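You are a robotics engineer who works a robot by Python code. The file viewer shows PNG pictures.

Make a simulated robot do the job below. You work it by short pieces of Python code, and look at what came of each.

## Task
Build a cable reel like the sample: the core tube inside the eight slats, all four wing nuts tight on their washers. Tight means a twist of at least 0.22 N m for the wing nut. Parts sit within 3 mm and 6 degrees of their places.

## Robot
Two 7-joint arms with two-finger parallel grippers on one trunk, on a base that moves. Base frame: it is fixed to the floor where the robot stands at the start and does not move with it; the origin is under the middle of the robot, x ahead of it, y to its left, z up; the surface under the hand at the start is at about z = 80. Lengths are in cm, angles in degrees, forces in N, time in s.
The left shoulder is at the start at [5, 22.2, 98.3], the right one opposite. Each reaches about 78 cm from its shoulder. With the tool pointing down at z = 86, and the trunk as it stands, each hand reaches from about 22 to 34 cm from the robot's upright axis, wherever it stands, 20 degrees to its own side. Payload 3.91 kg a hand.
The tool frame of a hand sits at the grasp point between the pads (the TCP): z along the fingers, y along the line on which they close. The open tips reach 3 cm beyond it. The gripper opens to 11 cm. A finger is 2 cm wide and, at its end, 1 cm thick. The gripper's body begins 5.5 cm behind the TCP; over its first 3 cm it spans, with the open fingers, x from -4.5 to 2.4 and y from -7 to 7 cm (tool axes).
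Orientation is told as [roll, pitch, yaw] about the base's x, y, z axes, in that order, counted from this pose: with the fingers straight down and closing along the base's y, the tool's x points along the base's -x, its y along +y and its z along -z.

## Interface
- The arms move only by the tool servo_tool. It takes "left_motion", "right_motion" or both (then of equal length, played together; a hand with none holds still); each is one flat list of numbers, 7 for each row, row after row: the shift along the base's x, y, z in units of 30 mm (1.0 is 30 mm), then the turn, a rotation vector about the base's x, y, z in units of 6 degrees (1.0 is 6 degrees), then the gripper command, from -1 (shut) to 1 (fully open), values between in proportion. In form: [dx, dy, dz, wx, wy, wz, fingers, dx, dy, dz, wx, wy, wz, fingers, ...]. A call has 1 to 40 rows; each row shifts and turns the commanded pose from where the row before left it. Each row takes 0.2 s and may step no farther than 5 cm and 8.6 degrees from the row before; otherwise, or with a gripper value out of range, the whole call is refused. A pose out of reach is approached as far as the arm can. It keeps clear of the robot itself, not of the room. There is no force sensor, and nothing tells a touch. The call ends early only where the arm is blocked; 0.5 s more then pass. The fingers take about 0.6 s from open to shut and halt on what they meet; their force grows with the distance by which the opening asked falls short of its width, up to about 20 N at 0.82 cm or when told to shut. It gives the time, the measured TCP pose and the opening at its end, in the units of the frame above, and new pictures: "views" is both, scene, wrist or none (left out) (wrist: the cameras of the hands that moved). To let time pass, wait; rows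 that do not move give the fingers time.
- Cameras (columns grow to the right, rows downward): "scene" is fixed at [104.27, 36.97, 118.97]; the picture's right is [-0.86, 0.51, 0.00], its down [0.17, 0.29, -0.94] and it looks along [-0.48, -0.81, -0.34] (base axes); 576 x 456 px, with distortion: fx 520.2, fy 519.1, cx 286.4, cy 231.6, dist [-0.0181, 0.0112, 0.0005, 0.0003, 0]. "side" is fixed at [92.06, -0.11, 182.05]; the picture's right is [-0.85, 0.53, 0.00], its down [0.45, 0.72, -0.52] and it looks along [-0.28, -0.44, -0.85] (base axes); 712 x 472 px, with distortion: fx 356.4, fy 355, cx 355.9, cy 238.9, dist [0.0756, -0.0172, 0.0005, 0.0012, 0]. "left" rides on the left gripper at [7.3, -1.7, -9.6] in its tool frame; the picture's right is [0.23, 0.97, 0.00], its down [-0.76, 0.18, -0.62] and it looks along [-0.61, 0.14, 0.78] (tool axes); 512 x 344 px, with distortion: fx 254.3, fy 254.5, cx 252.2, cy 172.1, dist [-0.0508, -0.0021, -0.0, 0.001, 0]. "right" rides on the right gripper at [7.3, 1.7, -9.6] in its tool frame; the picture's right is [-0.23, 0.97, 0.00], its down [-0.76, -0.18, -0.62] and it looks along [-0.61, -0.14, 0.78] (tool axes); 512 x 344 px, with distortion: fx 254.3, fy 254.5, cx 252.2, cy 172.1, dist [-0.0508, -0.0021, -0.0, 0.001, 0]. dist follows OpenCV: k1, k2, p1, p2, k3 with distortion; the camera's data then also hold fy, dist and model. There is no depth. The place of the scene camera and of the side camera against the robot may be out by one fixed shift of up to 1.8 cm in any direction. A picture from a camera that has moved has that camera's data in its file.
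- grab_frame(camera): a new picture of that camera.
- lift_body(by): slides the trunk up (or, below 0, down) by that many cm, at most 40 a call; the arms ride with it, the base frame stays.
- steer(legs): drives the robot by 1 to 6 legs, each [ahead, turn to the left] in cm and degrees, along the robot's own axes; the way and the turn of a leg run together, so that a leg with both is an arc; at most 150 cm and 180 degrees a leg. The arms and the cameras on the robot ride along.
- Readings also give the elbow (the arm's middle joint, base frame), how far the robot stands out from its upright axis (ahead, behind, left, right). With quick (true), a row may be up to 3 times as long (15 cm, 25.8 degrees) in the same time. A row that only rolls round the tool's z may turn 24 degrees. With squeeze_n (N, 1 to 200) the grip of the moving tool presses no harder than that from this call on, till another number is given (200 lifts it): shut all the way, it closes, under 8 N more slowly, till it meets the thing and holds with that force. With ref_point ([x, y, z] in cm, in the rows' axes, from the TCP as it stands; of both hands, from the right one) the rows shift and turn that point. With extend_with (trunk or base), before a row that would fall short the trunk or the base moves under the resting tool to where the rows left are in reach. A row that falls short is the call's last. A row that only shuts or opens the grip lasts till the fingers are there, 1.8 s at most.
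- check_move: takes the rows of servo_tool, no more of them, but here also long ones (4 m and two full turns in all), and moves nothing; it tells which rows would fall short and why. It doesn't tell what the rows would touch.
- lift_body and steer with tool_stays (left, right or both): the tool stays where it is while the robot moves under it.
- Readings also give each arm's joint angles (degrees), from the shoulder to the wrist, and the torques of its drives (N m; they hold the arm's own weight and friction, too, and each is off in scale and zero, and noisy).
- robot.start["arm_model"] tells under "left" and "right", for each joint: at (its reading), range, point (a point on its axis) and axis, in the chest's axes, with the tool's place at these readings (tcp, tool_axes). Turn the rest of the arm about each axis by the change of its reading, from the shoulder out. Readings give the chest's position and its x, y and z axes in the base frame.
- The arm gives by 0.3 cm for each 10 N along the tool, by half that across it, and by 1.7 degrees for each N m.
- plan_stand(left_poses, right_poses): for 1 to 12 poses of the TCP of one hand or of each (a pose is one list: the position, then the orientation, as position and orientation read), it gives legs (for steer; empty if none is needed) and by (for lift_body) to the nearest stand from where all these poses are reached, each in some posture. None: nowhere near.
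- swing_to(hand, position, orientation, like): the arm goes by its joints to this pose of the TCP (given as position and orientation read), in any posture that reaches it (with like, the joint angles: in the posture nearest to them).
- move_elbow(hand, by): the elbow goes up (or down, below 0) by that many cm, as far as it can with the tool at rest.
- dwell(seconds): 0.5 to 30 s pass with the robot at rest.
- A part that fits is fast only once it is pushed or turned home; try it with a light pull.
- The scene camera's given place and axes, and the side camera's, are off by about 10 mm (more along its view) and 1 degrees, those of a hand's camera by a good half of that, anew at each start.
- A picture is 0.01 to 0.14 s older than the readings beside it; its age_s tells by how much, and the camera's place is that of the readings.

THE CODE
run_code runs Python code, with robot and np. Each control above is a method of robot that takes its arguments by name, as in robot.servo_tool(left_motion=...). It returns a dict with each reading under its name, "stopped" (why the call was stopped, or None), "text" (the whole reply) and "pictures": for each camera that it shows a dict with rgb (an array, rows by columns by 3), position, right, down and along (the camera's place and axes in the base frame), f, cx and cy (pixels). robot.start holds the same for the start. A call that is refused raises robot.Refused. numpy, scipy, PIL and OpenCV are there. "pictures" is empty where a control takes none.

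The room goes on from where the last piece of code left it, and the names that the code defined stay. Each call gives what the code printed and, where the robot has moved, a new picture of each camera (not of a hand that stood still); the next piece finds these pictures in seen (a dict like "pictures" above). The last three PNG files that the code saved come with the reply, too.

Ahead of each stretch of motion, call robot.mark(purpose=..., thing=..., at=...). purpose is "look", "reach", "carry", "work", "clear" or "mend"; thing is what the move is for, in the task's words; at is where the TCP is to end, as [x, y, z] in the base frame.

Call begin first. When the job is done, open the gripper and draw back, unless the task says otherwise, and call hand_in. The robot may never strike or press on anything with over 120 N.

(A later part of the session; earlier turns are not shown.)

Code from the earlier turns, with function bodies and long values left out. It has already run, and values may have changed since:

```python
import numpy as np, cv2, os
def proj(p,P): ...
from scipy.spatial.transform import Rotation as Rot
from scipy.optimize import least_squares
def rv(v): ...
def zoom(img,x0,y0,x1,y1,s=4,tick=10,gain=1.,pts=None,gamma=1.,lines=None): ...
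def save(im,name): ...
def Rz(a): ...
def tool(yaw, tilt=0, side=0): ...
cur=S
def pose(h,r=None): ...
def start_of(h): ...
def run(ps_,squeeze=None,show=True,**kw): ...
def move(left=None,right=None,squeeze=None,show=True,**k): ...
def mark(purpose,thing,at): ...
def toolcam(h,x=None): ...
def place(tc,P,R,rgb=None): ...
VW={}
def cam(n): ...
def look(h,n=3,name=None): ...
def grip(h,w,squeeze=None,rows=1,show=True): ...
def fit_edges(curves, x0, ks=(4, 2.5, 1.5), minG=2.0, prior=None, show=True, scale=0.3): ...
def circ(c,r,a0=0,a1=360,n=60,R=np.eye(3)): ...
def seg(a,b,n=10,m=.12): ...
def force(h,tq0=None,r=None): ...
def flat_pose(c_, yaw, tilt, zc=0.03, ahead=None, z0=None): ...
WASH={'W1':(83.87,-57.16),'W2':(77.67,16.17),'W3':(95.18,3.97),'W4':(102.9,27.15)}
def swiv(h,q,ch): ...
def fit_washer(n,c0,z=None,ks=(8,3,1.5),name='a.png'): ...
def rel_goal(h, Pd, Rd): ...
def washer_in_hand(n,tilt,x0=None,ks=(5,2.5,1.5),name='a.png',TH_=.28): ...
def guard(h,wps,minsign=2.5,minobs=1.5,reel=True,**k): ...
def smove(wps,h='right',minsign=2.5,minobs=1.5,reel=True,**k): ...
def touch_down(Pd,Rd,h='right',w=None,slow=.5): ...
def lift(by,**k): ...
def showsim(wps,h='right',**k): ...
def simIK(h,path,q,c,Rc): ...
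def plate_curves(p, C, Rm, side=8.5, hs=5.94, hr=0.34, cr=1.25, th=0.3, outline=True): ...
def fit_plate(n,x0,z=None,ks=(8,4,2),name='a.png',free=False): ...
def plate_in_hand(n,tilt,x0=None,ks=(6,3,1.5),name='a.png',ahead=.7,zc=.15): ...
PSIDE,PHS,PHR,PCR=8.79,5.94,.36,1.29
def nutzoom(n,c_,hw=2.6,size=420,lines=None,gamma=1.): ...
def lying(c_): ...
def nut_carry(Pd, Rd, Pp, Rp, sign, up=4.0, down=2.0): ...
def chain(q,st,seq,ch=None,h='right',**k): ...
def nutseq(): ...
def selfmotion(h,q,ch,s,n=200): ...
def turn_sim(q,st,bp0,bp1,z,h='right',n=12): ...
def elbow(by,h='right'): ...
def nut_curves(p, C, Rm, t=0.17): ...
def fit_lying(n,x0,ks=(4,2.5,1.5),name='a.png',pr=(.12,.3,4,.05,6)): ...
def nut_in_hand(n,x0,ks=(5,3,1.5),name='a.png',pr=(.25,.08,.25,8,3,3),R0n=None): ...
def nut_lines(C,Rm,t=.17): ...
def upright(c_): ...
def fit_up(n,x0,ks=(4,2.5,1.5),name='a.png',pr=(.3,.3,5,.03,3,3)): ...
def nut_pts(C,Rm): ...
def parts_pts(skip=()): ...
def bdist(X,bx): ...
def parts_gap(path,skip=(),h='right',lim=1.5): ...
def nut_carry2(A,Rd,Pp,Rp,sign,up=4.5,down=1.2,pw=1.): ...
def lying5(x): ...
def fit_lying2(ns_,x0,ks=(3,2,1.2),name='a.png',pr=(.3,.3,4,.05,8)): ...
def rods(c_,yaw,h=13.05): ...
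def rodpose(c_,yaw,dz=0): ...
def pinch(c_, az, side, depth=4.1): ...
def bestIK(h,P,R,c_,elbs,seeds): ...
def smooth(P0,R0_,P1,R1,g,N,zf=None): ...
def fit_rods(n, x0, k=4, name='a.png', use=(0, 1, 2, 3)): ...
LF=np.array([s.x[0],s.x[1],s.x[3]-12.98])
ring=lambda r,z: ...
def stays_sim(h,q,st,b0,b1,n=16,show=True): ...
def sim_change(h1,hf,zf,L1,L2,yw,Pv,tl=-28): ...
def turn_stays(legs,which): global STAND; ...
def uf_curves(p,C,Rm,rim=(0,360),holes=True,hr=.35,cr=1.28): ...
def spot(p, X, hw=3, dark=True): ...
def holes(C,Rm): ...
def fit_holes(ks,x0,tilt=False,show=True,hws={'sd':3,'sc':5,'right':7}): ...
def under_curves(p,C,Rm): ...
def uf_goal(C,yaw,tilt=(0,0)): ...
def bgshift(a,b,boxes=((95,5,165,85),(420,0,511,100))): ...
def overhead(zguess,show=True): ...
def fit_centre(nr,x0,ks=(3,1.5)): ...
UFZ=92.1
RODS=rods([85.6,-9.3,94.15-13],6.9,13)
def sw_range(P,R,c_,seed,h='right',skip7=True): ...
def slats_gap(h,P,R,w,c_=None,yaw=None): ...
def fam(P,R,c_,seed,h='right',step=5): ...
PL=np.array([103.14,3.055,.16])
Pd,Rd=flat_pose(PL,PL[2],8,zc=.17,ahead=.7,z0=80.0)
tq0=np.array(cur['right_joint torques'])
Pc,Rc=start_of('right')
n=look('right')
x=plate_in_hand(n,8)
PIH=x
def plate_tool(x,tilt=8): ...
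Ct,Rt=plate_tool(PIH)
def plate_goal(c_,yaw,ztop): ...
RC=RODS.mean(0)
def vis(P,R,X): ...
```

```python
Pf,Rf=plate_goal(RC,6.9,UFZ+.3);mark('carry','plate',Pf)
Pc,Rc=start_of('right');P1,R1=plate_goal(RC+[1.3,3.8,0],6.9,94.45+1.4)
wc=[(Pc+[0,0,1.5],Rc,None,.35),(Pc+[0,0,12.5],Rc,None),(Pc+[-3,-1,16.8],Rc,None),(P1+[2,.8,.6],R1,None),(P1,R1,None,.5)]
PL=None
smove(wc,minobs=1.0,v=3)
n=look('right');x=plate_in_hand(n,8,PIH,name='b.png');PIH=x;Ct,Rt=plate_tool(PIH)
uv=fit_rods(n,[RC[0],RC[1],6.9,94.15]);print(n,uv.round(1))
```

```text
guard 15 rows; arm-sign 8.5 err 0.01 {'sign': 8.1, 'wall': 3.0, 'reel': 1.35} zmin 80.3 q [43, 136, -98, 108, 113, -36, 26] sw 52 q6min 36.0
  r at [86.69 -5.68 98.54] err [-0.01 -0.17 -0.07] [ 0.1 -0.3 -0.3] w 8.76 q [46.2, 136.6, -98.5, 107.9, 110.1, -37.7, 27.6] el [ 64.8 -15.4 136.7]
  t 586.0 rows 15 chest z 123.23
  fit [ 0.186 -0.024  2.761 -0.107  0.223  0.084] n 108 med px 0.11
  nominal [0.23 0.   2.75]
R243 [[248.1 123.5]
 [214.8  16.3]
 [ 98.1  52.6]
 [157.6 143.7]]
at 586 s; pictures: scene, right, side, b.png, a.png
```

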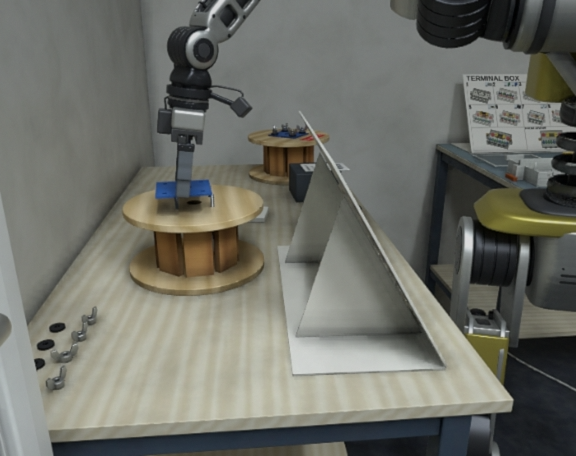

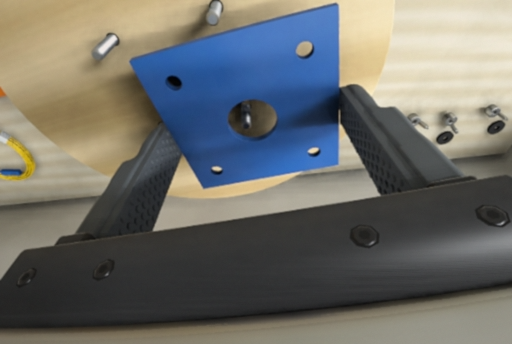

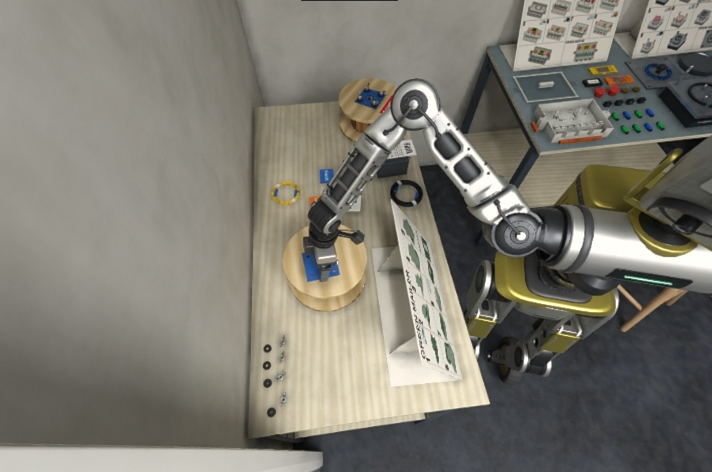

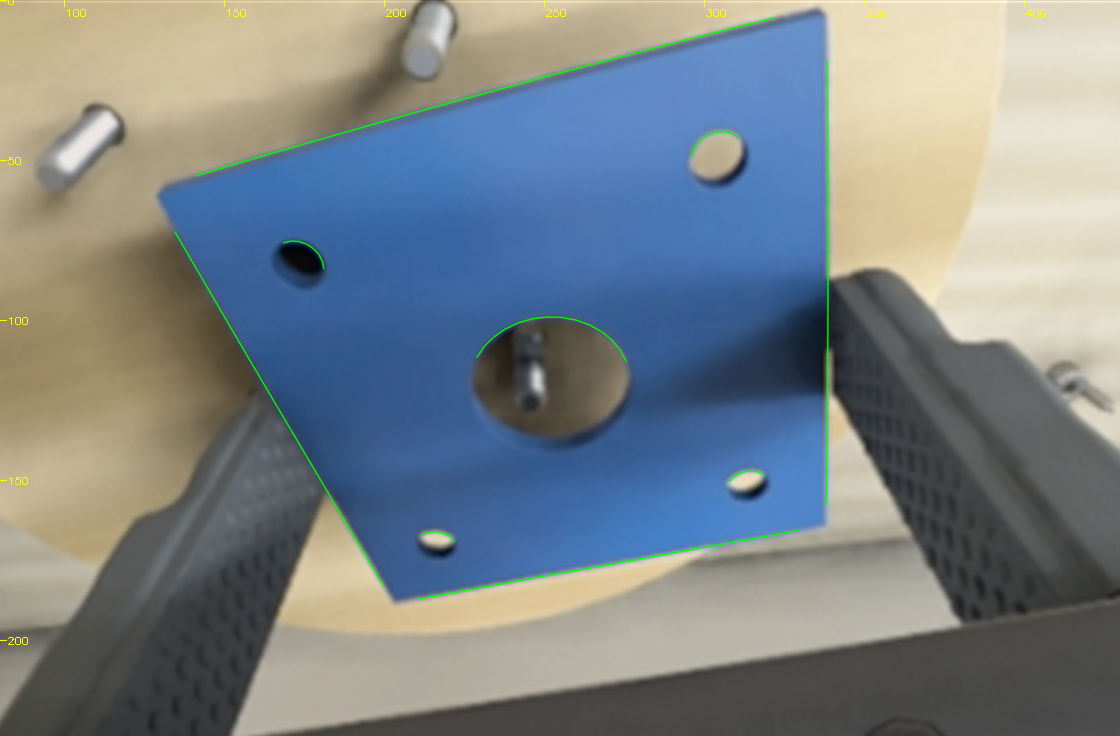

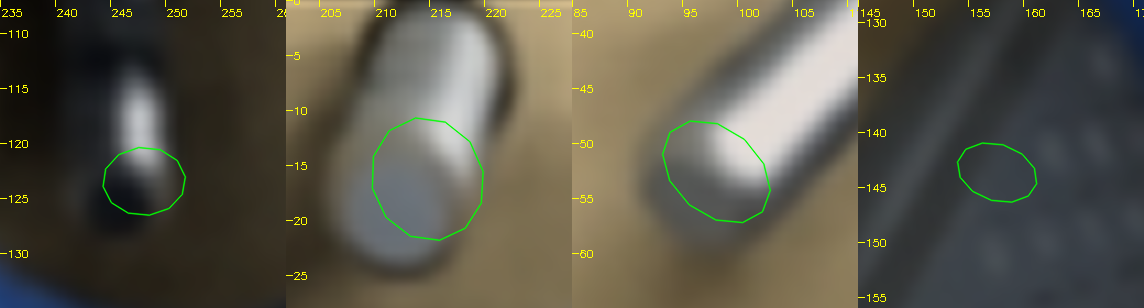

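```python
def rod_curves(p,tip,L=1.6,r=.3,rt=.2,ch_=.1,top=True):
    d=tip[:2]-p['position'][:2];az=np.degrees(np.arctan2(d[1],d[0]));da=np.degrees(np.arcsin(r/np.linalg.norm(d)));out=[]
    for s in(-1,1):
        o=Rz(az+s*(90+da))@[r,0,0];out.append((p,*seg(tip+o-[0,0,ch_+.02],tip+o-[0,0,L],8,0.)))
    el=np.degrees(np.arctan2(np.linalg.norm(d),p['position'][2]-tip[2]))
    # far rim: whichever of the two circles stands out
    if r-ch_*np.tan(np.radians(el))>rt: out.append((p,*circ(tip-[0,0,ch_],r,az-60,az+66,10)))
    else: out.append((p,*circ(tip,rt,az-50,az+56,10)))
    return out
def rodzoom(n,tips,name='a.png',hw=20,s=9,gamma=.7,extra=()):
    p=cam(n);ims=[]
    for t in tips:
        a,b=np.round(proj(p,(t-[0,0,.5])[None])[0]);L=[proj(p,c_[1]) for c_ in rod_curves(p,t)]+[proj(p,circ(t,.2,0,375,25)[0])]+[proj(p,e) for e in extra]
        ims.append(np.vstack([zoom(p['rgb'],a-hw,b-hw,a+hw,b+hw,s,5,gamma=gamma,lines=l) for l in(None,L)]))
    save(np.hstack(ims),name)
p=cam(n);px={0:(245.7,125.6),1:(211.7,19.6),2:(95.7,55.6)}
rr=lambda x:rods([x[0],x[1],x[3]-13],x[2],13)
s=least_squares(lambda x:np.concatenate([proj(p,rr(x)[k][None])[0]-v for k,v in px.items()]),[85.6,-9.3,6.9,94.15]);print(s.x.round(3),s.fun.round(2))
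x=fit_edges(lambda x:sum([rod_curves(p,rr(x)[k]) for k in(0,1,2)],[]),s.x,(1.5,1.2))
rodzoom(n,rr(x)[:3])
```

```text
[85.698 -9.457  6.911 94.203] [-0.01  0.03 -0.01 -0.02  0.02  0.  ]
  fit [85.692 -9.459  6.689 94.145] n 70 med px 0.19
at 586 s; pictures: a.png
```

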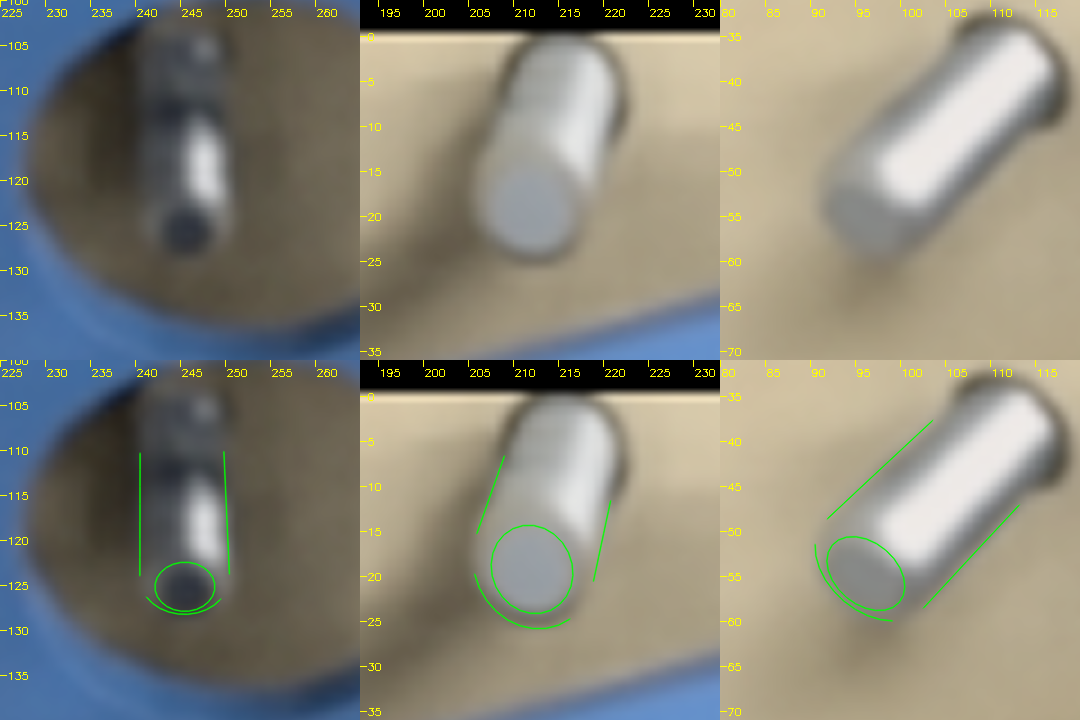

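```python
RX=np.array([85.695,-9.458,6.8,94.18]);RODS=rr(RX)
P2,R2=plate_goal(RX,RX[2],RX[3]+.3+.35)
Pc,Rc=start_of('right');Rg=rel_goal('right',P2,R2)[1]
Pg=P2+(Pc-pose('right')[0])*.5
move(right=[(Pg+[0,0,.5],Rg,None,.6),(Pg,Rg,None,.15)],v=3)
def plate_state():
    P,R=pose('right');C=P+R@Ct;Rm=R@Rt;H=holes(C-Rm[:,2]*.3,Rm);print(' holes-rods\n',(H-RODS).round(2),'tilt',np.degrees(Rot.from_matrix(Rm).as_rotvec()).round(2));return C,Rm
C,Rm=plate_state();n=look('right')
rodzoom(n,RODS,hw=13,s=11,extra=[circ(h_,.36,0,375,25,Rm)[0] for h_ in np.vstack([holes(C,Rm),holes(C-Rm[:,2]*.3,Rm)])])
```

```text
r at [85.31 -9.47 97.57] err [-0.18 -0.09 -0.05] [-0.1 -0.1  0.3] w 8.76 q [49.9, 139.6, -105.3, 107.2, 110.6, -36.2, 20.6] el [ 63.2 -16.9 136.9]
  t 587.5 rows 6 chest z 123.23
 holes-rods
 [[-0.22  0.01  0.31]
 [-0.21 -0.04  0.34]
 [-0.15 -0.04  0.36]
 [-0.16  0.02  0.33]] tilt [-0.21  0.21  7.33]
at 588 s; pictures: scene, right, side, a.png
```

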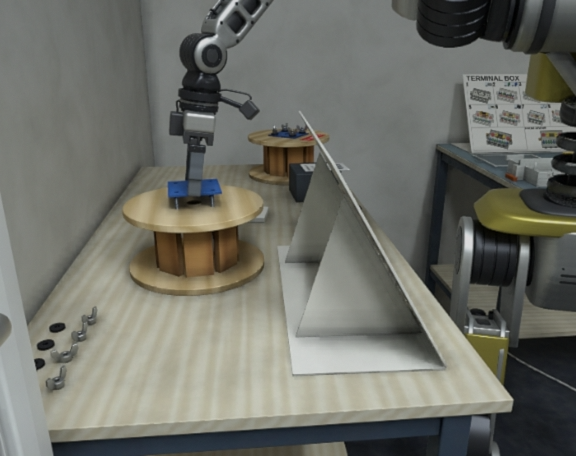

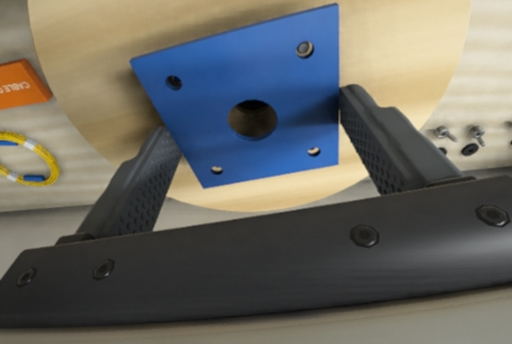

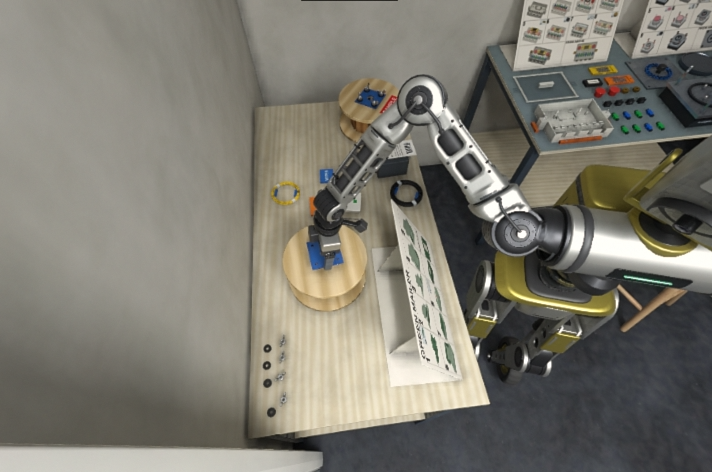

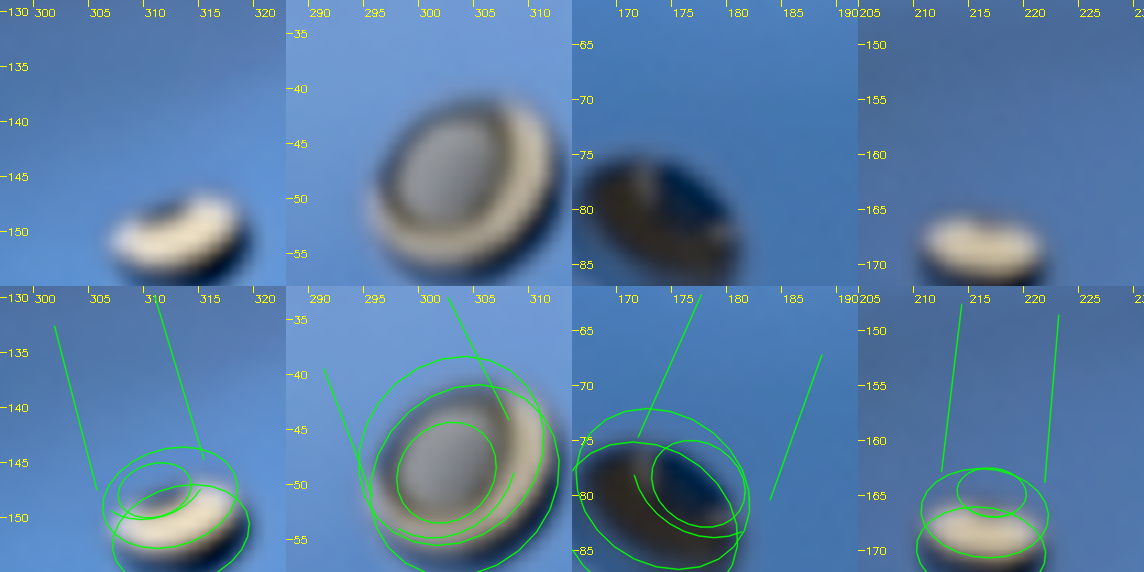

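```python
RX[0]-=.02;RODS=rr(RX)
P2,R2=plate_goal(RX,RX[2],RX[3]+.3+.12);Pg,Rg=rel_goal('right',P2,R2)
run({'right':smooth(*start_of('right'),Pg,Rg,0,2)})
C,Rm=plate_state();n=look('right')
def holezoom(n,C,Rm,name='a.png'):
    p=cam(n);ims=[];E=[circ(h_,.36,0,375,25,Rm)[0] for h_ in np.vstack([holes(C,Rm),holes(C-Rm[:,2]*.3,Rm)])]
    for t,h_ in zip(RODS,holes(C,Rm)):
        a,b=np.round(proj(p,h_[None])[0]);L=[proj(p,circ(t,.18,0,375,25)[0]),proj(p,circ(t-[0,0,.12],.3,0,375,25)[0])]
        ims.append(np.vstack([zoom(p['rgb'],a-13,b-13,a+13,b+13,11,5,gamma=.6,lines=l) for l in(None,L)]))
    save(np.hstack(ims),name)
holezoom(n,C,Rm)
```

```text
r at [85.56 -9.48 97.41] err [-0.08 -0.1   0.01] [ 0.2 -0.  -0. ] w 8.76 q [50.5, 139.3, -105.6, 106.5, 111.1, -36.2, 20.7] el [ 63.3 -16.5 136.1]
  t 588.2 rows 2 chest z 123.23
 holes-rods
 [[ 0.11 -0.01  0.19]
 [ 0.1   0.02  0.19]
 [ 0.07  0.02  0.16]
 [ 0.08 -0.01  0.15]] tilt [0.31 0.09 6.52]
at 588 s; pictures: scene, side, a.png
```

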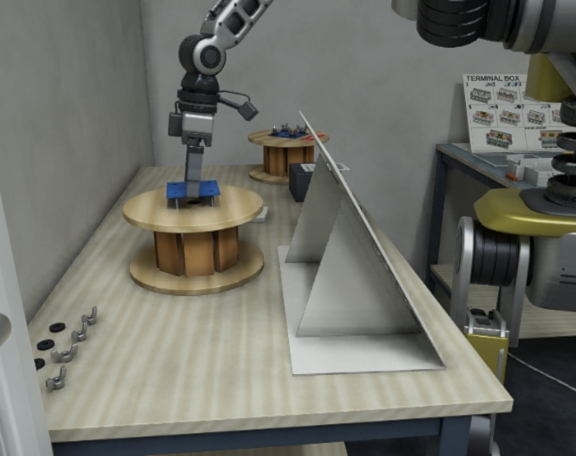

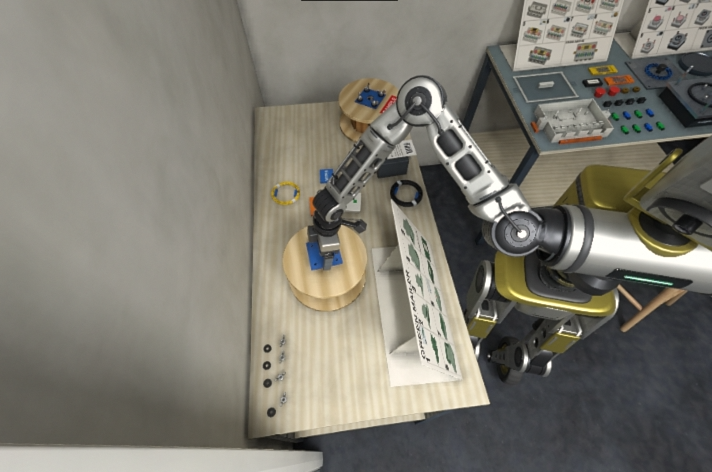

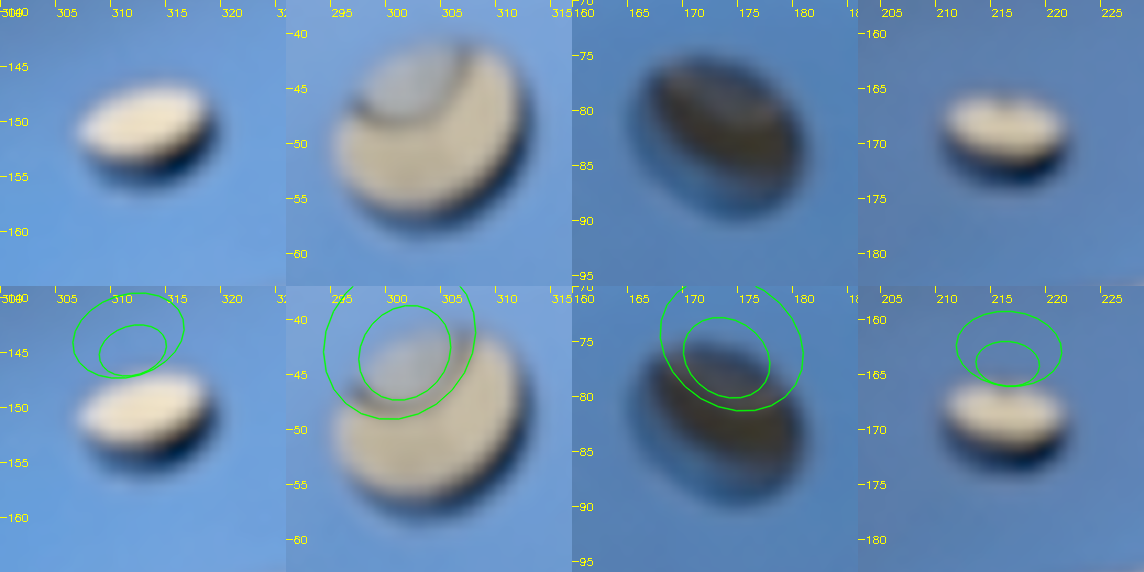

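```python
tq0=np.array(cur['right_joint torques']);Pc,Rc=start_of('right')
run({'right':[(Pc+[-.05*min(1,k/1.5),0,-.16*k],Rc,0) for k in range(1,6)]})
C,Rm=plate_state();print(force('right',tq0)[0]);n=look('right');x=plate_in_hand(n,8,PIH)
```

```text
r at [85.43 -9.43 96.57] err [-0.17 -0.05 -0.04] [0.2 0.  0. ] w 8.76 q [50.7, 138.3, -106.9, 106.4, 110.4, -34.8, 21.3] el [ 63.9 -16.4 136. ]
  t 589.6 rows 5 chest z 123.23
 holes-rods
 [[-0.03  0.04 -0.66]
 [-0.03  0.06 -0.65]
 [-0.06  0.06 -0.68]
 [-0.05  0.04 -0.69]] tilt [0.36 0.12 6.58]
[-1.4 -0.7  2.1]
  fit [ 0.118 -0.02   2.797 -0.343  0.697 -0.052] n 104 med px 0.23
  nominal [0.23 0.   2.75]
at 590 s; pictures: scene, right, side, a.png
```

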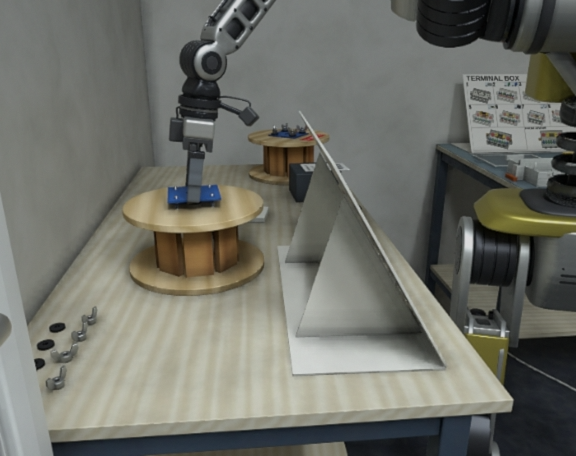

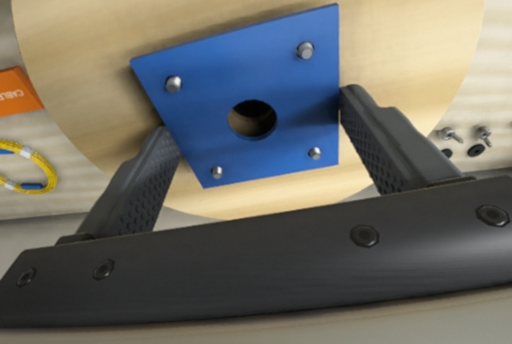

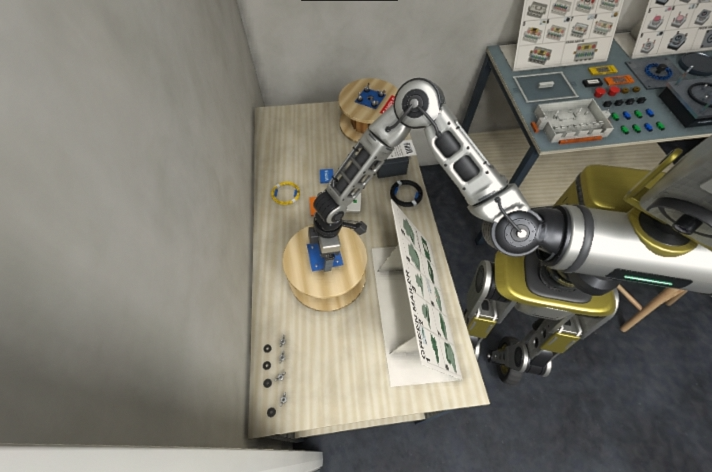

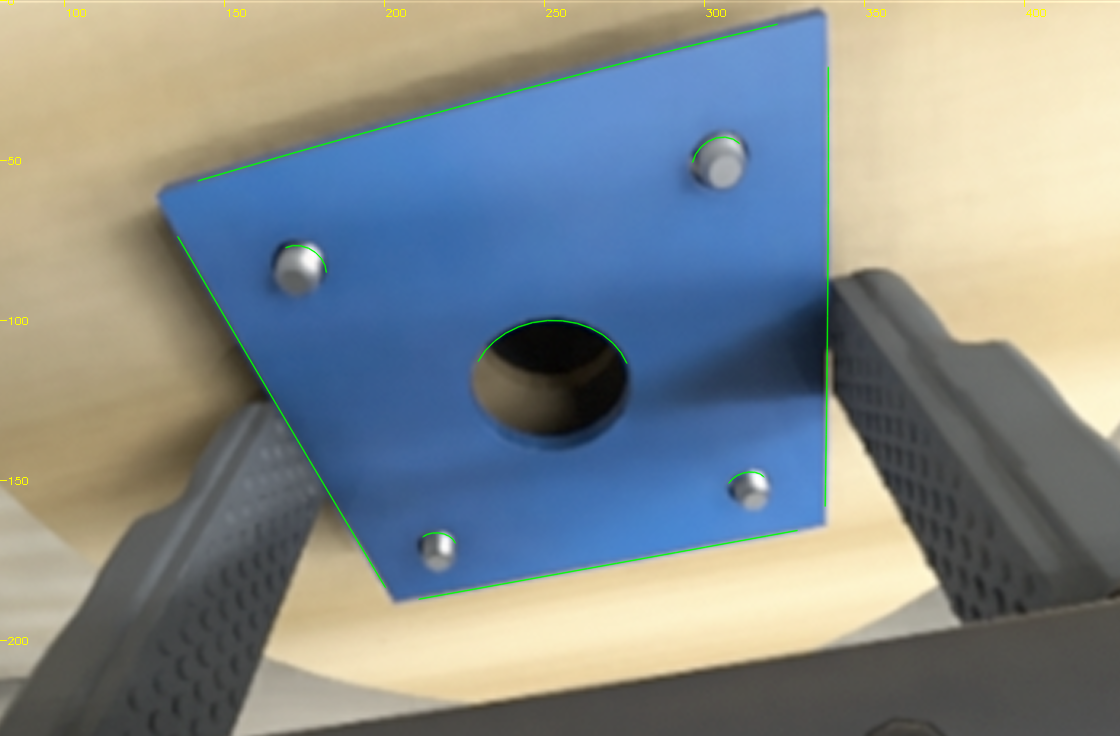

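```python
tq0=np.array(cur['right_joint torques']);Pc,Rc=start_of('right')
dz=(C-Rm[:,2]*.3)[2]-UFZ;print(dz)
run({'right':smooth(Pc,Rc,Pc+[.03,-.04,-dz],Rc,0,5)})
C,Rm=plate_state();print(force('right',tq0)[0],'plate bottom',(C[2]-.3).round(2))
mark('clear','plate',pose('right')[0]+[0,0,3]);grip('right',9.8)
n=look('right');p=cam(n)
xz=fit_edges(lambda x:plate_curves(p,x[:3],Rz(x[3]),PSIDE,PHS,PHR,PCR)[:4]+plate_curves(p,x[:3],Rz(x[3]),PSIDE,PHS,PHR,PCR)[-1:],[RX[0],RX[1],92.4,6.8],(3,1.5))
x=fit_edges(lambda x:sum([rod_curves(p,t,L=1.3) for t in rr(x)],[]),RX,(2.5,1.5,1.2));rodzoom(n,rr(x),s=7)
```

```text
1.410462928492592
  r at [85.53 -9.49 95.17] err [-0.09 -0.08 -0.03] [ 0.2  0.  -0. ] w 8.76 q [51.3, 136.2, -109.1, 105.3, 109.5, -32.8, 22.1] el [ 64.6 -16.7 135.5]
  t 590.9 rows 5 chest z 123.23
 holes-rods
 [[ 0.08 -0.03 -2.06]
 [ 0.07  0.   -2.05]
 [ 0.04 -0.   -2.08]
 [ 0.05 -0.03 -2.1 ]] tilt [0.31 0.13 6.5 ]
[ 1.2  0.7 -1.1] plate bottom 92.11
  grip right 9.76 t 591.5 err [-0.09 -0.08 -0.03]
  fit [85.716 -9.467 92.369  6.564] n 69 med px 0.09
  fit [85.637 -9.429  6.893 94.214] n 89 med px 0.15
at 592 s; pictures: scene, right, side, a.png
```

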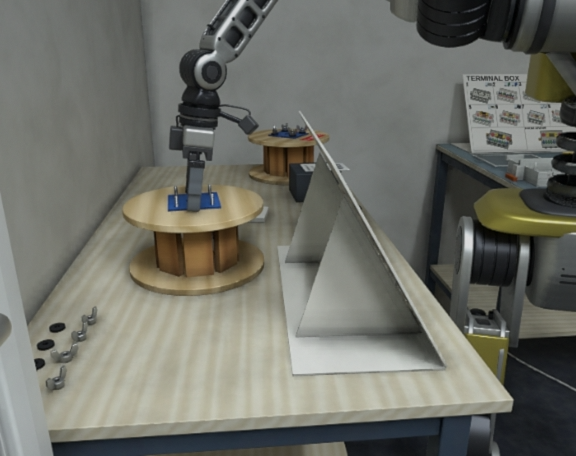

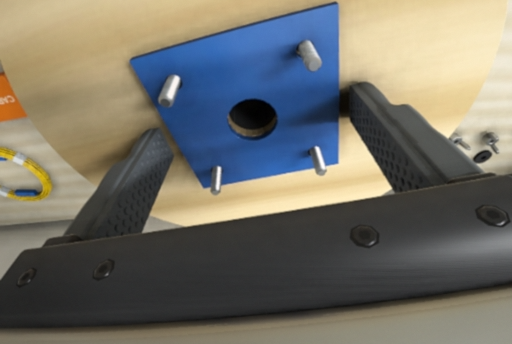

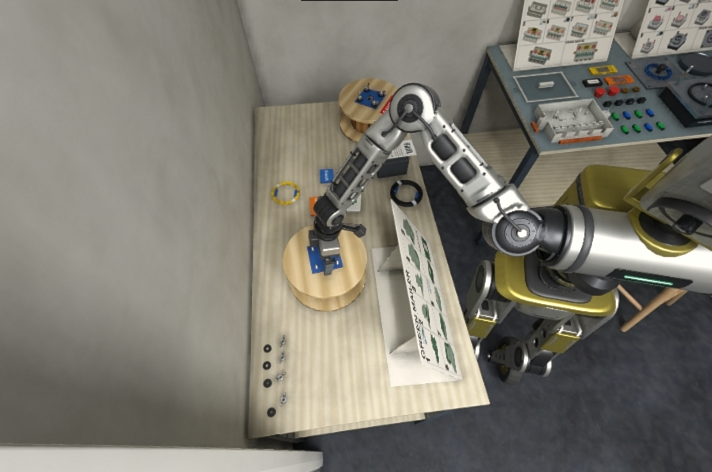

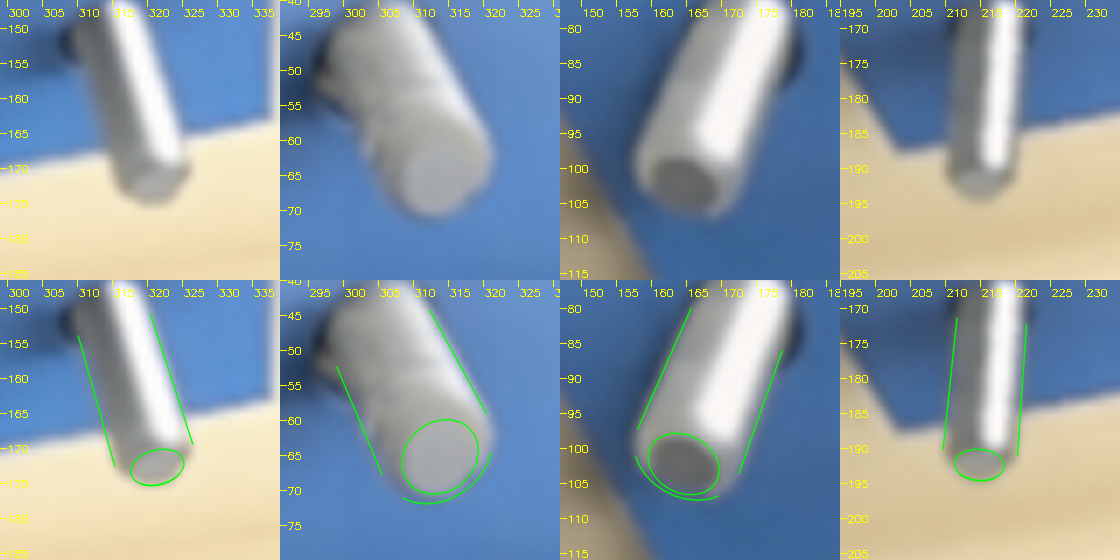

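```python
RX=np.array([85.66,-9.44,6.8,94.2]);RODS=rr(RX);PLZ=92.38;PX=np.array([85.716,-9.467,92.37,6.56]);LF[:2]=RX[:2]
ZT=80.0
def wash_pick(k,yaw=0,tilt=14,dz=0): 
    P,R=flat_pose(WASH[k],yaw,tilt,zc=.15,z0=ZT);return P+[0,0,dz],R
def to_wash(k,st,yaw=0,tilt=14,w0=None):
    Pd,Rd=wash_pick(k,yaw,tilt);P0,R0=st
    return [(np.r_[P0[:2],98.2],R0,w0,.7),(np.r_[P0[:2]+(Pd[:2]-P0[:2])*.15,99.],R0,None),(np.r_[P0[:2]+(Pd[:2]-P0[:2])*.8,97.],Rd,3.2),(Pd+[-.3,-.3,8],Rd,3.2),(Pd+[0,0,2.4],Rd,3.2,.7)]
def wash_goal(r,yaw,tilt,gap,Cw=None):
    R=tool(yaw,tilt);P,_=flat_pose(RODS[r],yaw,tilt,zc=.15,z0=RX[3]+gap);return P,R
def to_rod(st,Pg,Rg,w=None):
    P0,R0=st
    return [(P0+[0,0,2.6],R0,w,.5),(P0+[-.3,-.3,8],R0,w),(np.r_[P0[:2]+(Pg[:2]-P0[:2])*.25,97.5],R0,w),(np.r_[P0[:2]+(Pg[:2]-P0[:2])*.9,Pg[2]+1.6],Rg,w),(Pg+[0,0,.6],Rg,w,.5),(Pg,Rg,w,.2)]
q,st=cur['right_joint angles'],start_of('right')
for k,r_ in(('W1',2),('W3',3),('W2',1),('W4',0)):
    wp=to_wash(k,st);q,st=chain(q,st,[(k,wp),('down',[(*wash_pick(k),3.)])],v=3.5)
    print('   gaps',parts_gap([(*wash_pick(k,dz=d),3.2) for d in(0,1,2)],skip=(k,)))
    Pg,Rg=wash_goal(r_,0,14,.4);q,st=chain(q,st,[('rod%d'%r_,to_rod(st,Pg,Rg)),('sink',[(Pg-[0,0,2.2],Rg,2.)])])
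```

```text
W1 15 arm-sign 8.7 err 0.02 {'sign': 6.4, 'wall': 2.9} reel 0.0 zmin 82.3 q [35, 84, -76, 52, 103, -45, 39] sw 36 maxstep 7.0
down 3 arm-sign 7.4 err 0.02 {'sign': 25.8, 'wall': 2.9} reel 7.31 zmin 79.9 q [34, 80, -76, 47, 105, -43, 36] sw 37 maxstep 3.0
   gaps {'W3': 0.73}
rod2 17 arm-sign 7.6 err 0.01 {'sign': 3.1, 'wall': 2.9} reel 0.49 zmin 80.4 q [48, 146, -112, 113, 104, -25, 29] sw 56 maxstep 8.0
sink 3 arm-sign 7.6 err 0.02 {'sign': 2.8, 'wall': 23.7} reel 0.0 zmin 92.3 q [48, 142, -115, 112, 101, -21, 33] sw 59 maxstep 2.0
W3 17 arm-sign 7.0 err 0.02 {'sign': 2.8, 'wall': 2.7} reel 0.0 zmin 82.3 q [34, 78, -63, 48, 91, -51, 42] sw 22 maxstep 8.0
down 3 arm-sign 5.7 err 0.02 {'sign': 25.9, 'wall': 2.6} reel 10.81 zmin 79.9 q [33, 73, -63, 42, 92, -49, 40] sw 22 maxstep 3.0
   gaps {'W1': 0.73, 'W2': 0.73}
rod3 17 arm-sign 5.9 err 0.01 {'sign': 8.8, 'wall': 2.6} reel 0.49 zmin 80.4 q [49, 138, -108, 101, 113, -30, 23] sw 54 maxstep 7.0
sink 3 arm-sign 12.6 err 0.01 {'sign': 8.7, 'wall': 17.8} reel 0.0 zmin 92.3 q [49, 135, -111, 100, 112, -26, 24] sw 56 maxstep 2.0
W2 17 arm-sign 5.0 err 0.01 {'sign': 8.7, 'wall': 2.8} reel 0.0 zmin 82.3 q [35, 70, -50, 42, 78, -58, 44] sw 6 maxstep 8.0
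down 3 arm-sign 3.7 err 0.02 {'sign': 25.6, 'wall': 2.7} reel 14.43 zmin 79.9 q [36, 65, -50, 36, 78, -56, 40] sw 5 maxstep 3.0
   gaps {'W3': 0.73}
rod1 18 arm-sign 4.0 err 0.01 {'sign': 2.4, 'wall': 2.7} reel 0.49 zmin 80.4 q [33, 140, -103, 121, 94, -17, 52] sw 66 maxstep 9.0
sink 3 arm-sign 6.8 err 0.01 {'sign': 2.0, 'wall': 24.4} reel 0.0 zmin 92.3 q [32, 136, -105, 120, 84, -13, 63] sw 69 maxstep 6.0
W4 18 arm-sign 2.6 err 0.01 {'sign': 2.0, 'wall': 3.8} reel 0.0 zmin 82.3 q [44, 56, -38, 32, 58, -65, 42] sw -17 maxstep 10.0
down 3 arm-sign 1.8 err 0.02 {'sign': 24.8, 'wall': 3.8} reel 20.29 zmin 79.9 q [47, 52, -38, 22, 57, -61, 38] sw -20 maxstep 5.0
   gaps {}
rod0 18 arm-sign 2.0 err 0.01 {'sign': 7.9, 'wall': 3.8} reel 0.49 zmin 80.4 q [34, 134, -98, 109, 111, -23, 38] sw 62 maxstep 12.0
sink 3 arm-sign 12.5 err 0.01 {'sign': 7.8, 'wall': 18.5} reel 0.0 zmin 92.3 q [32, 130, -100, 107, 109, -19, 40] sw 65 maxstep 2.0
at 592 s; pictures: none, as the robot has not moved
```

```python
q0,st0=chain(cur['right_joint angles'],start_of('right'),[('W1',to_wash('W1',start_of('right'))),('down',[(*wash_pick('W1'),3.)])])
for r_ in(2,1):
  for yaw in(-60,-38,38,60):
    Pg,Rg=wash_goal(r_,yaw,14,.4);print(yaw,end=' ');q,st=chain(q0,st0,[('rod%d'%r_,to_rod(st0,Pg,Rg)+[(Pg-[0,0,2.2],Rg,2.)])])
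```

```text
W1 15 arm-sign 8.7 err 0.02 {'sign': 6.4, 'wall': 2.9} reel 0.0 zmin 82.3 q [35, 84, -76, 52, 103, -45, 39] sw 36 maxstep 7.0
down 3 arm-sign 7.4 err 0.02 {'sign': 25.8, 'wall': 2.9} reel 7.31 zmin 79.9 q [34, 80, -76, 47, 105, -43, 36] sw 37 maxstep 3.0
-60 rod2 20 arm-sign 7.7 err 0.02 {'sign': 8.5, 'wall': 2.9} reel 0.0 zmin 80.4 q [29, 133, -105, 112, 99, -25, 107] sw 72 maxstep 8.0
-38 rod2 18 arm-sign 7.6 err 0.02 {'sign': 5.5, 'wall': 2.9} reel 0.0 zmin 80.4 q [32, 135, -109, 113, 94, -19, 88] sw 71 maxstep 8.0
38 rod2 18 arm-sign 7.6 err 0.01 {'sign': 4.1, 'wall': 2.9} reel 0.0 zmin 80.4 q [55, 144, -117, 106, 128, -26, -34] sw 54 maxstep 12.0
60 rod2 20 arm-sign 7.7 err 0.02 {'sign': 8.5, 'wall': 2.9} reel 0.0 zmin 80.4 q [60, 145, -117, 101, 130, -36, -60] sw 49 maxstep 11.0
-60 rod1 20 arm-sign 7.7 err 0.02 {'sign': 7.6, 'wall': 2.9} reel 0.0 zmin 80.4 q [29, 132, -96, 118, 88, -32, 123] sw 65 maxstep 9.0
-38 rod1 17 arm-sign 7.5 err 0.01 {'sign': 4.7, 'wall': 2.9} reel 0.0 zmin 80.4 q [32, 134, -100, 120, 80, -27, 107] sw 64 maxstep 9.0
38 rod1 17 arm-sign 7.6 err 0.02 {'sign': 2.9, 'wall': 2.9} reel 0.0 zmin 80.4 q [57, 143, -112, 115, 104, -29, -7] sw 47 maxstep 11.0
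60 rod1 20 arm-sign 7.7 err 0.02 {'sign': 6.0, 'wall': 2.9} reel 0.0 zmin 80.4 q [65, 145, -112, 111, 110, -38, -38] sw 39 maxstep 10.0
at 592 s; pictures: none, as the robot has not moved
```

```python
def reach_wash(k,yaw=0,tilt=14,w0=None):
    mark('reach','washer',wash_pick(k,yaw,tilt)[0])
    smove(to_wash(k,start_of('right'),yaw,tilt,w0),reel=False)
    n=look('right');x=fit_washer(n,WASH[k],z=ZT+.28);print(n,x.round(2),'was',np.round(WASH[k],2));WASH[k]=np.r_[x[:2],WASH[k][2:]];return n
n=reach_wash('W1')
```

```text
guard 15 rows; arm-sign 8.7 err 0.02 {'sign': 6.4, 'wall': 2.9} zmin 82.3 q [35, 84, -76, 52, 103, -45, 39] sw 36 q6min 34.0
  r at [103.79  11.05  85.56] err [-0.08 -0.04  0.06] [ 0.2 -0.2  0.2] w 3.24 q [34.7, 84.4, -75.4, 52.5, 103.1, -44.0, 38.9] el [ 77.8  -0.3 119.7]
  t 594.9 rows 15 chest z 123.23
  fit [104.229  10.993   1.115   0.33 ] n 42 med px 0.12
R248 [104.23  10.99   1.11   0.33] was [104.07  11.09]
at 595 s; pictures: scene, right, side, a.png
```

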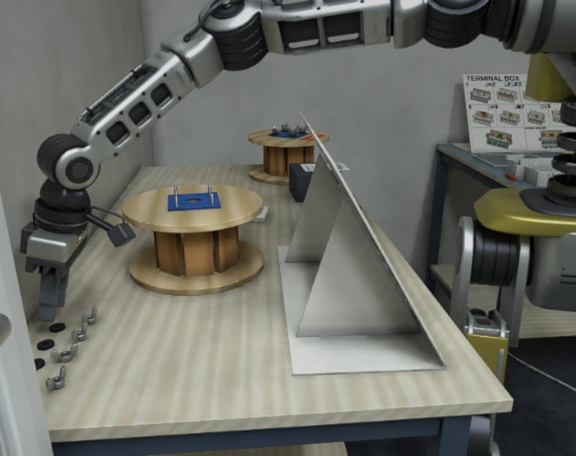

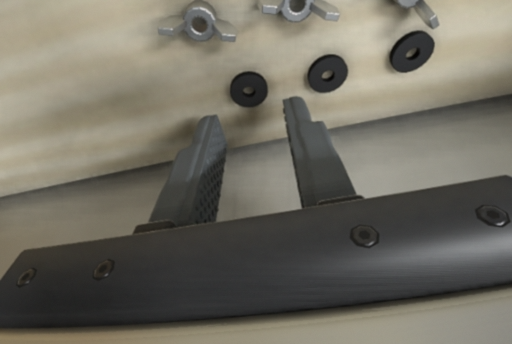

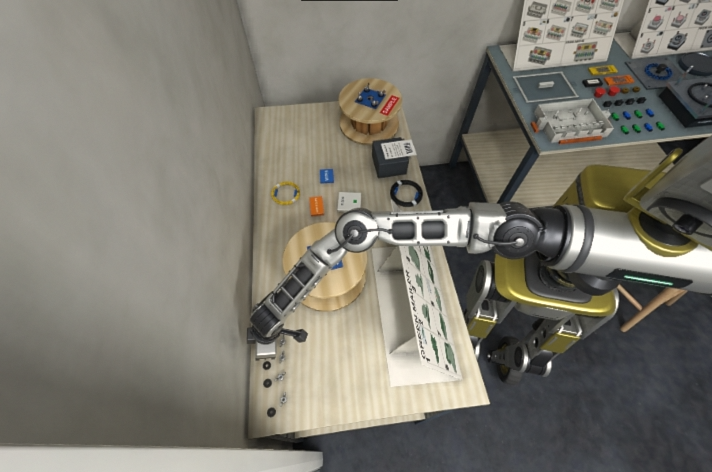

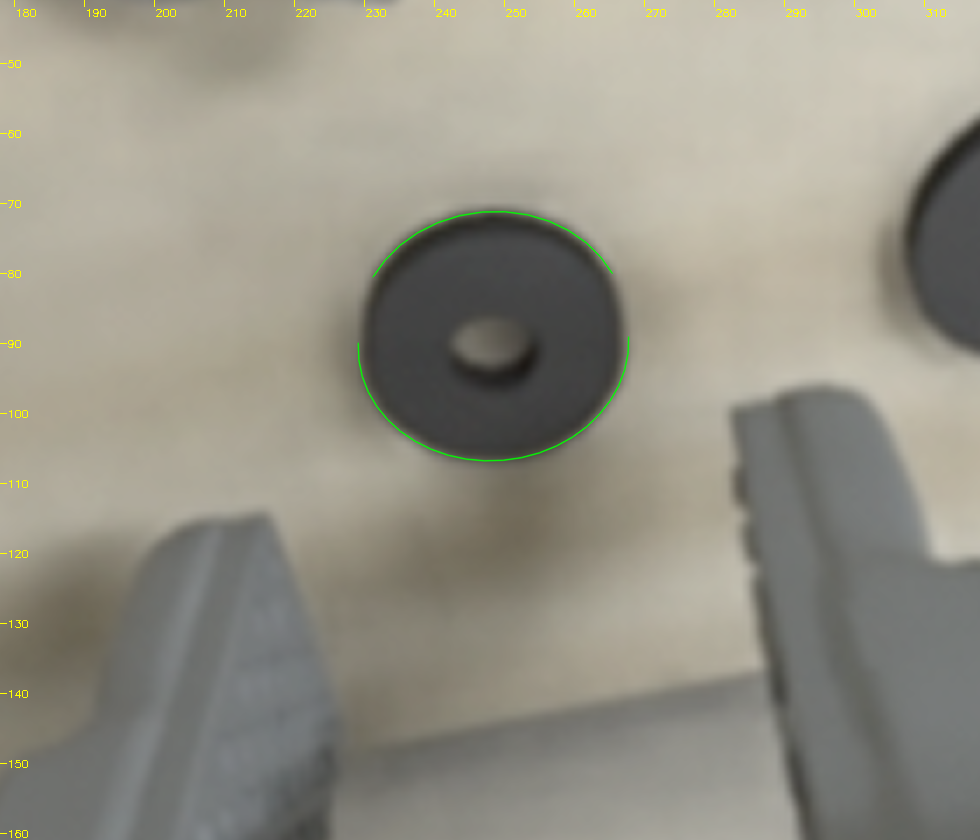

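```python
def wash_two(ns,c0):
    ps=[cam(k) for k in ns]
    def cv_(x):
        o=[]
        for p in ps:
            az=np.degrees(np.arctan2(*(np.array(c0[:2])-p['position'][:2])[::-1]));o+=[(p,*circ(x[:3],1.11,az-60,az+60,16)),(p,*circ(x[:3]-[0,0,.28],1.11,az+120,az+240,14))]
        return o
    return fit_edges(cv_,np.r_[c0[:2],ZT+.28],(6,3,1.5))
def down_wash(k,n,yaw=0,tilt=14):
    Pd,Rd=wash_pick(k,yaw,tilt);e=touch_down(Pd,Rd,w=3.0);n2=look('right');x=wash_two([n,n2],WASH[k])
    P,R=pose('right');print(' washer top in tool',(R.T@(x-P)).round(2),'finger low z',(P+R@[.94,0,2.95])[2].round(2));return n2,x
n2,x=down_wash('W1',n)
save(zoom(VW[n2]['rgb'],170,40,340,170,6,10,gamma=.7),'a.png')
```

```text
guard 5 rows; arm-sign 7.1 err 0.02 {'sign': 25.8, 'wall': 2.7, 'reel': 7.48} zmin 79.9 q [34, 79, -75, 45, 105, -44, 35] sw 36 q6min 44.0
  r at [103.97  11.    83.16] err [-0.14 -0.04  0.13] [-0.2 -0.3  0.3] w 2.94 q [33.3, 79.7, -75.3, 46.3, 104.5, -43.0, 36.1] el [ 77.5   1.  117.4]
  t 596.1 rows 5 chest z 123.23
  off [-0.06  0.    0.06] F [ 0.1 -1.   0.1]
  fit [104.169  10.976  80.373] n 60 med px 0.15
 washer top in tool [ 0.48 -0.    2.75] finger low z 80.07
at 596 s; pictures: scene, right, side, a.png
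```

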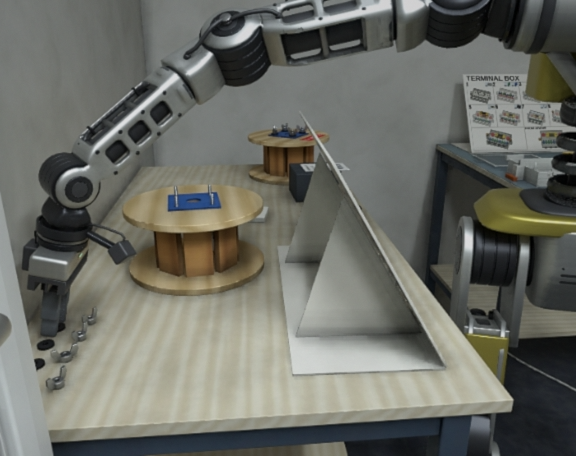

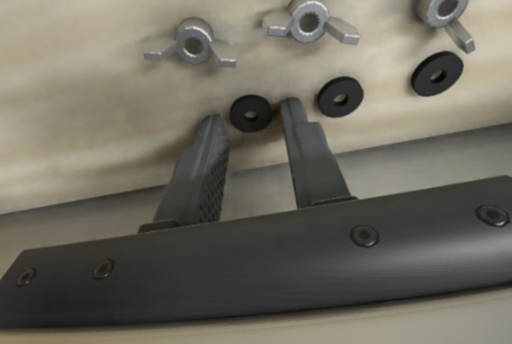

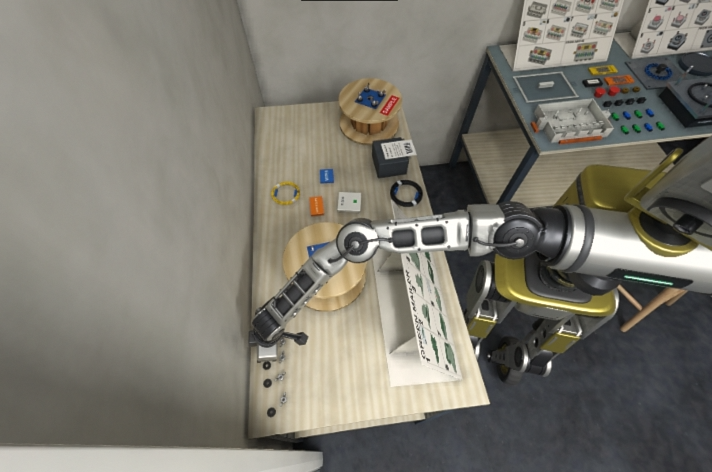

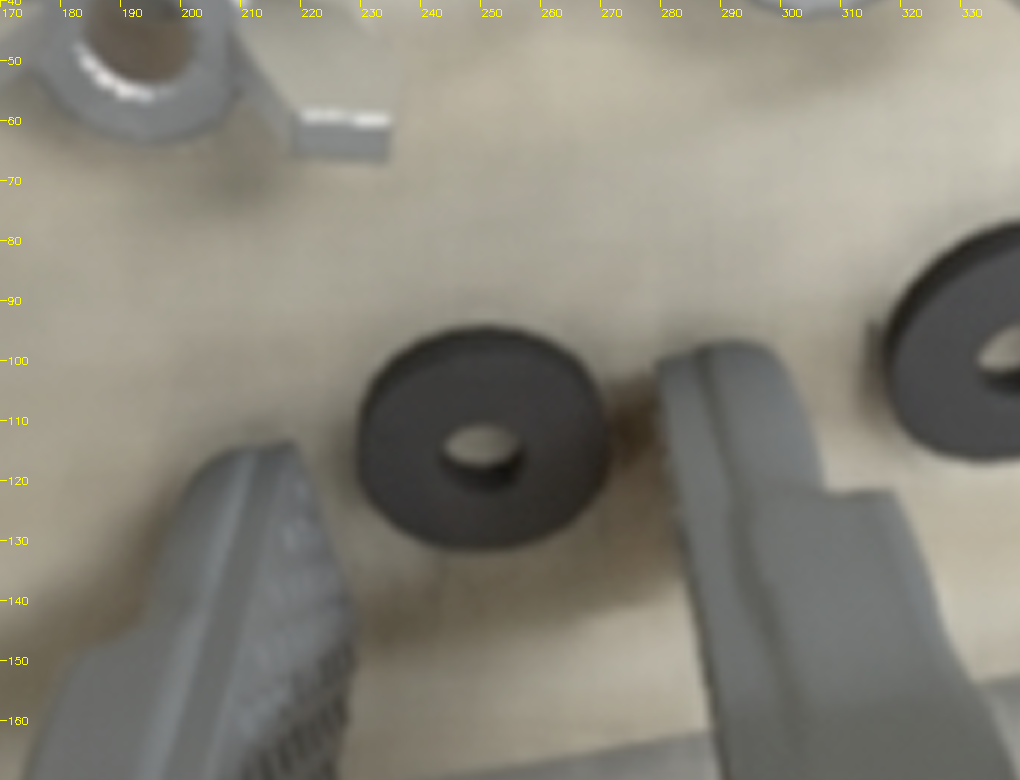

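```python
grip('right',0);n=look('right');WIH=washer_in_hand(n,14)
```

```text
grip right 2.02 t 596.7 err [-0.17  0.03  0.12]
  fit [ 0.491  0.     2.669  0.394 -0.665] n 43 med px 0.1
[0.47 0.   2.73]
at 597 s; pictures: scene, right, side, a.png
```

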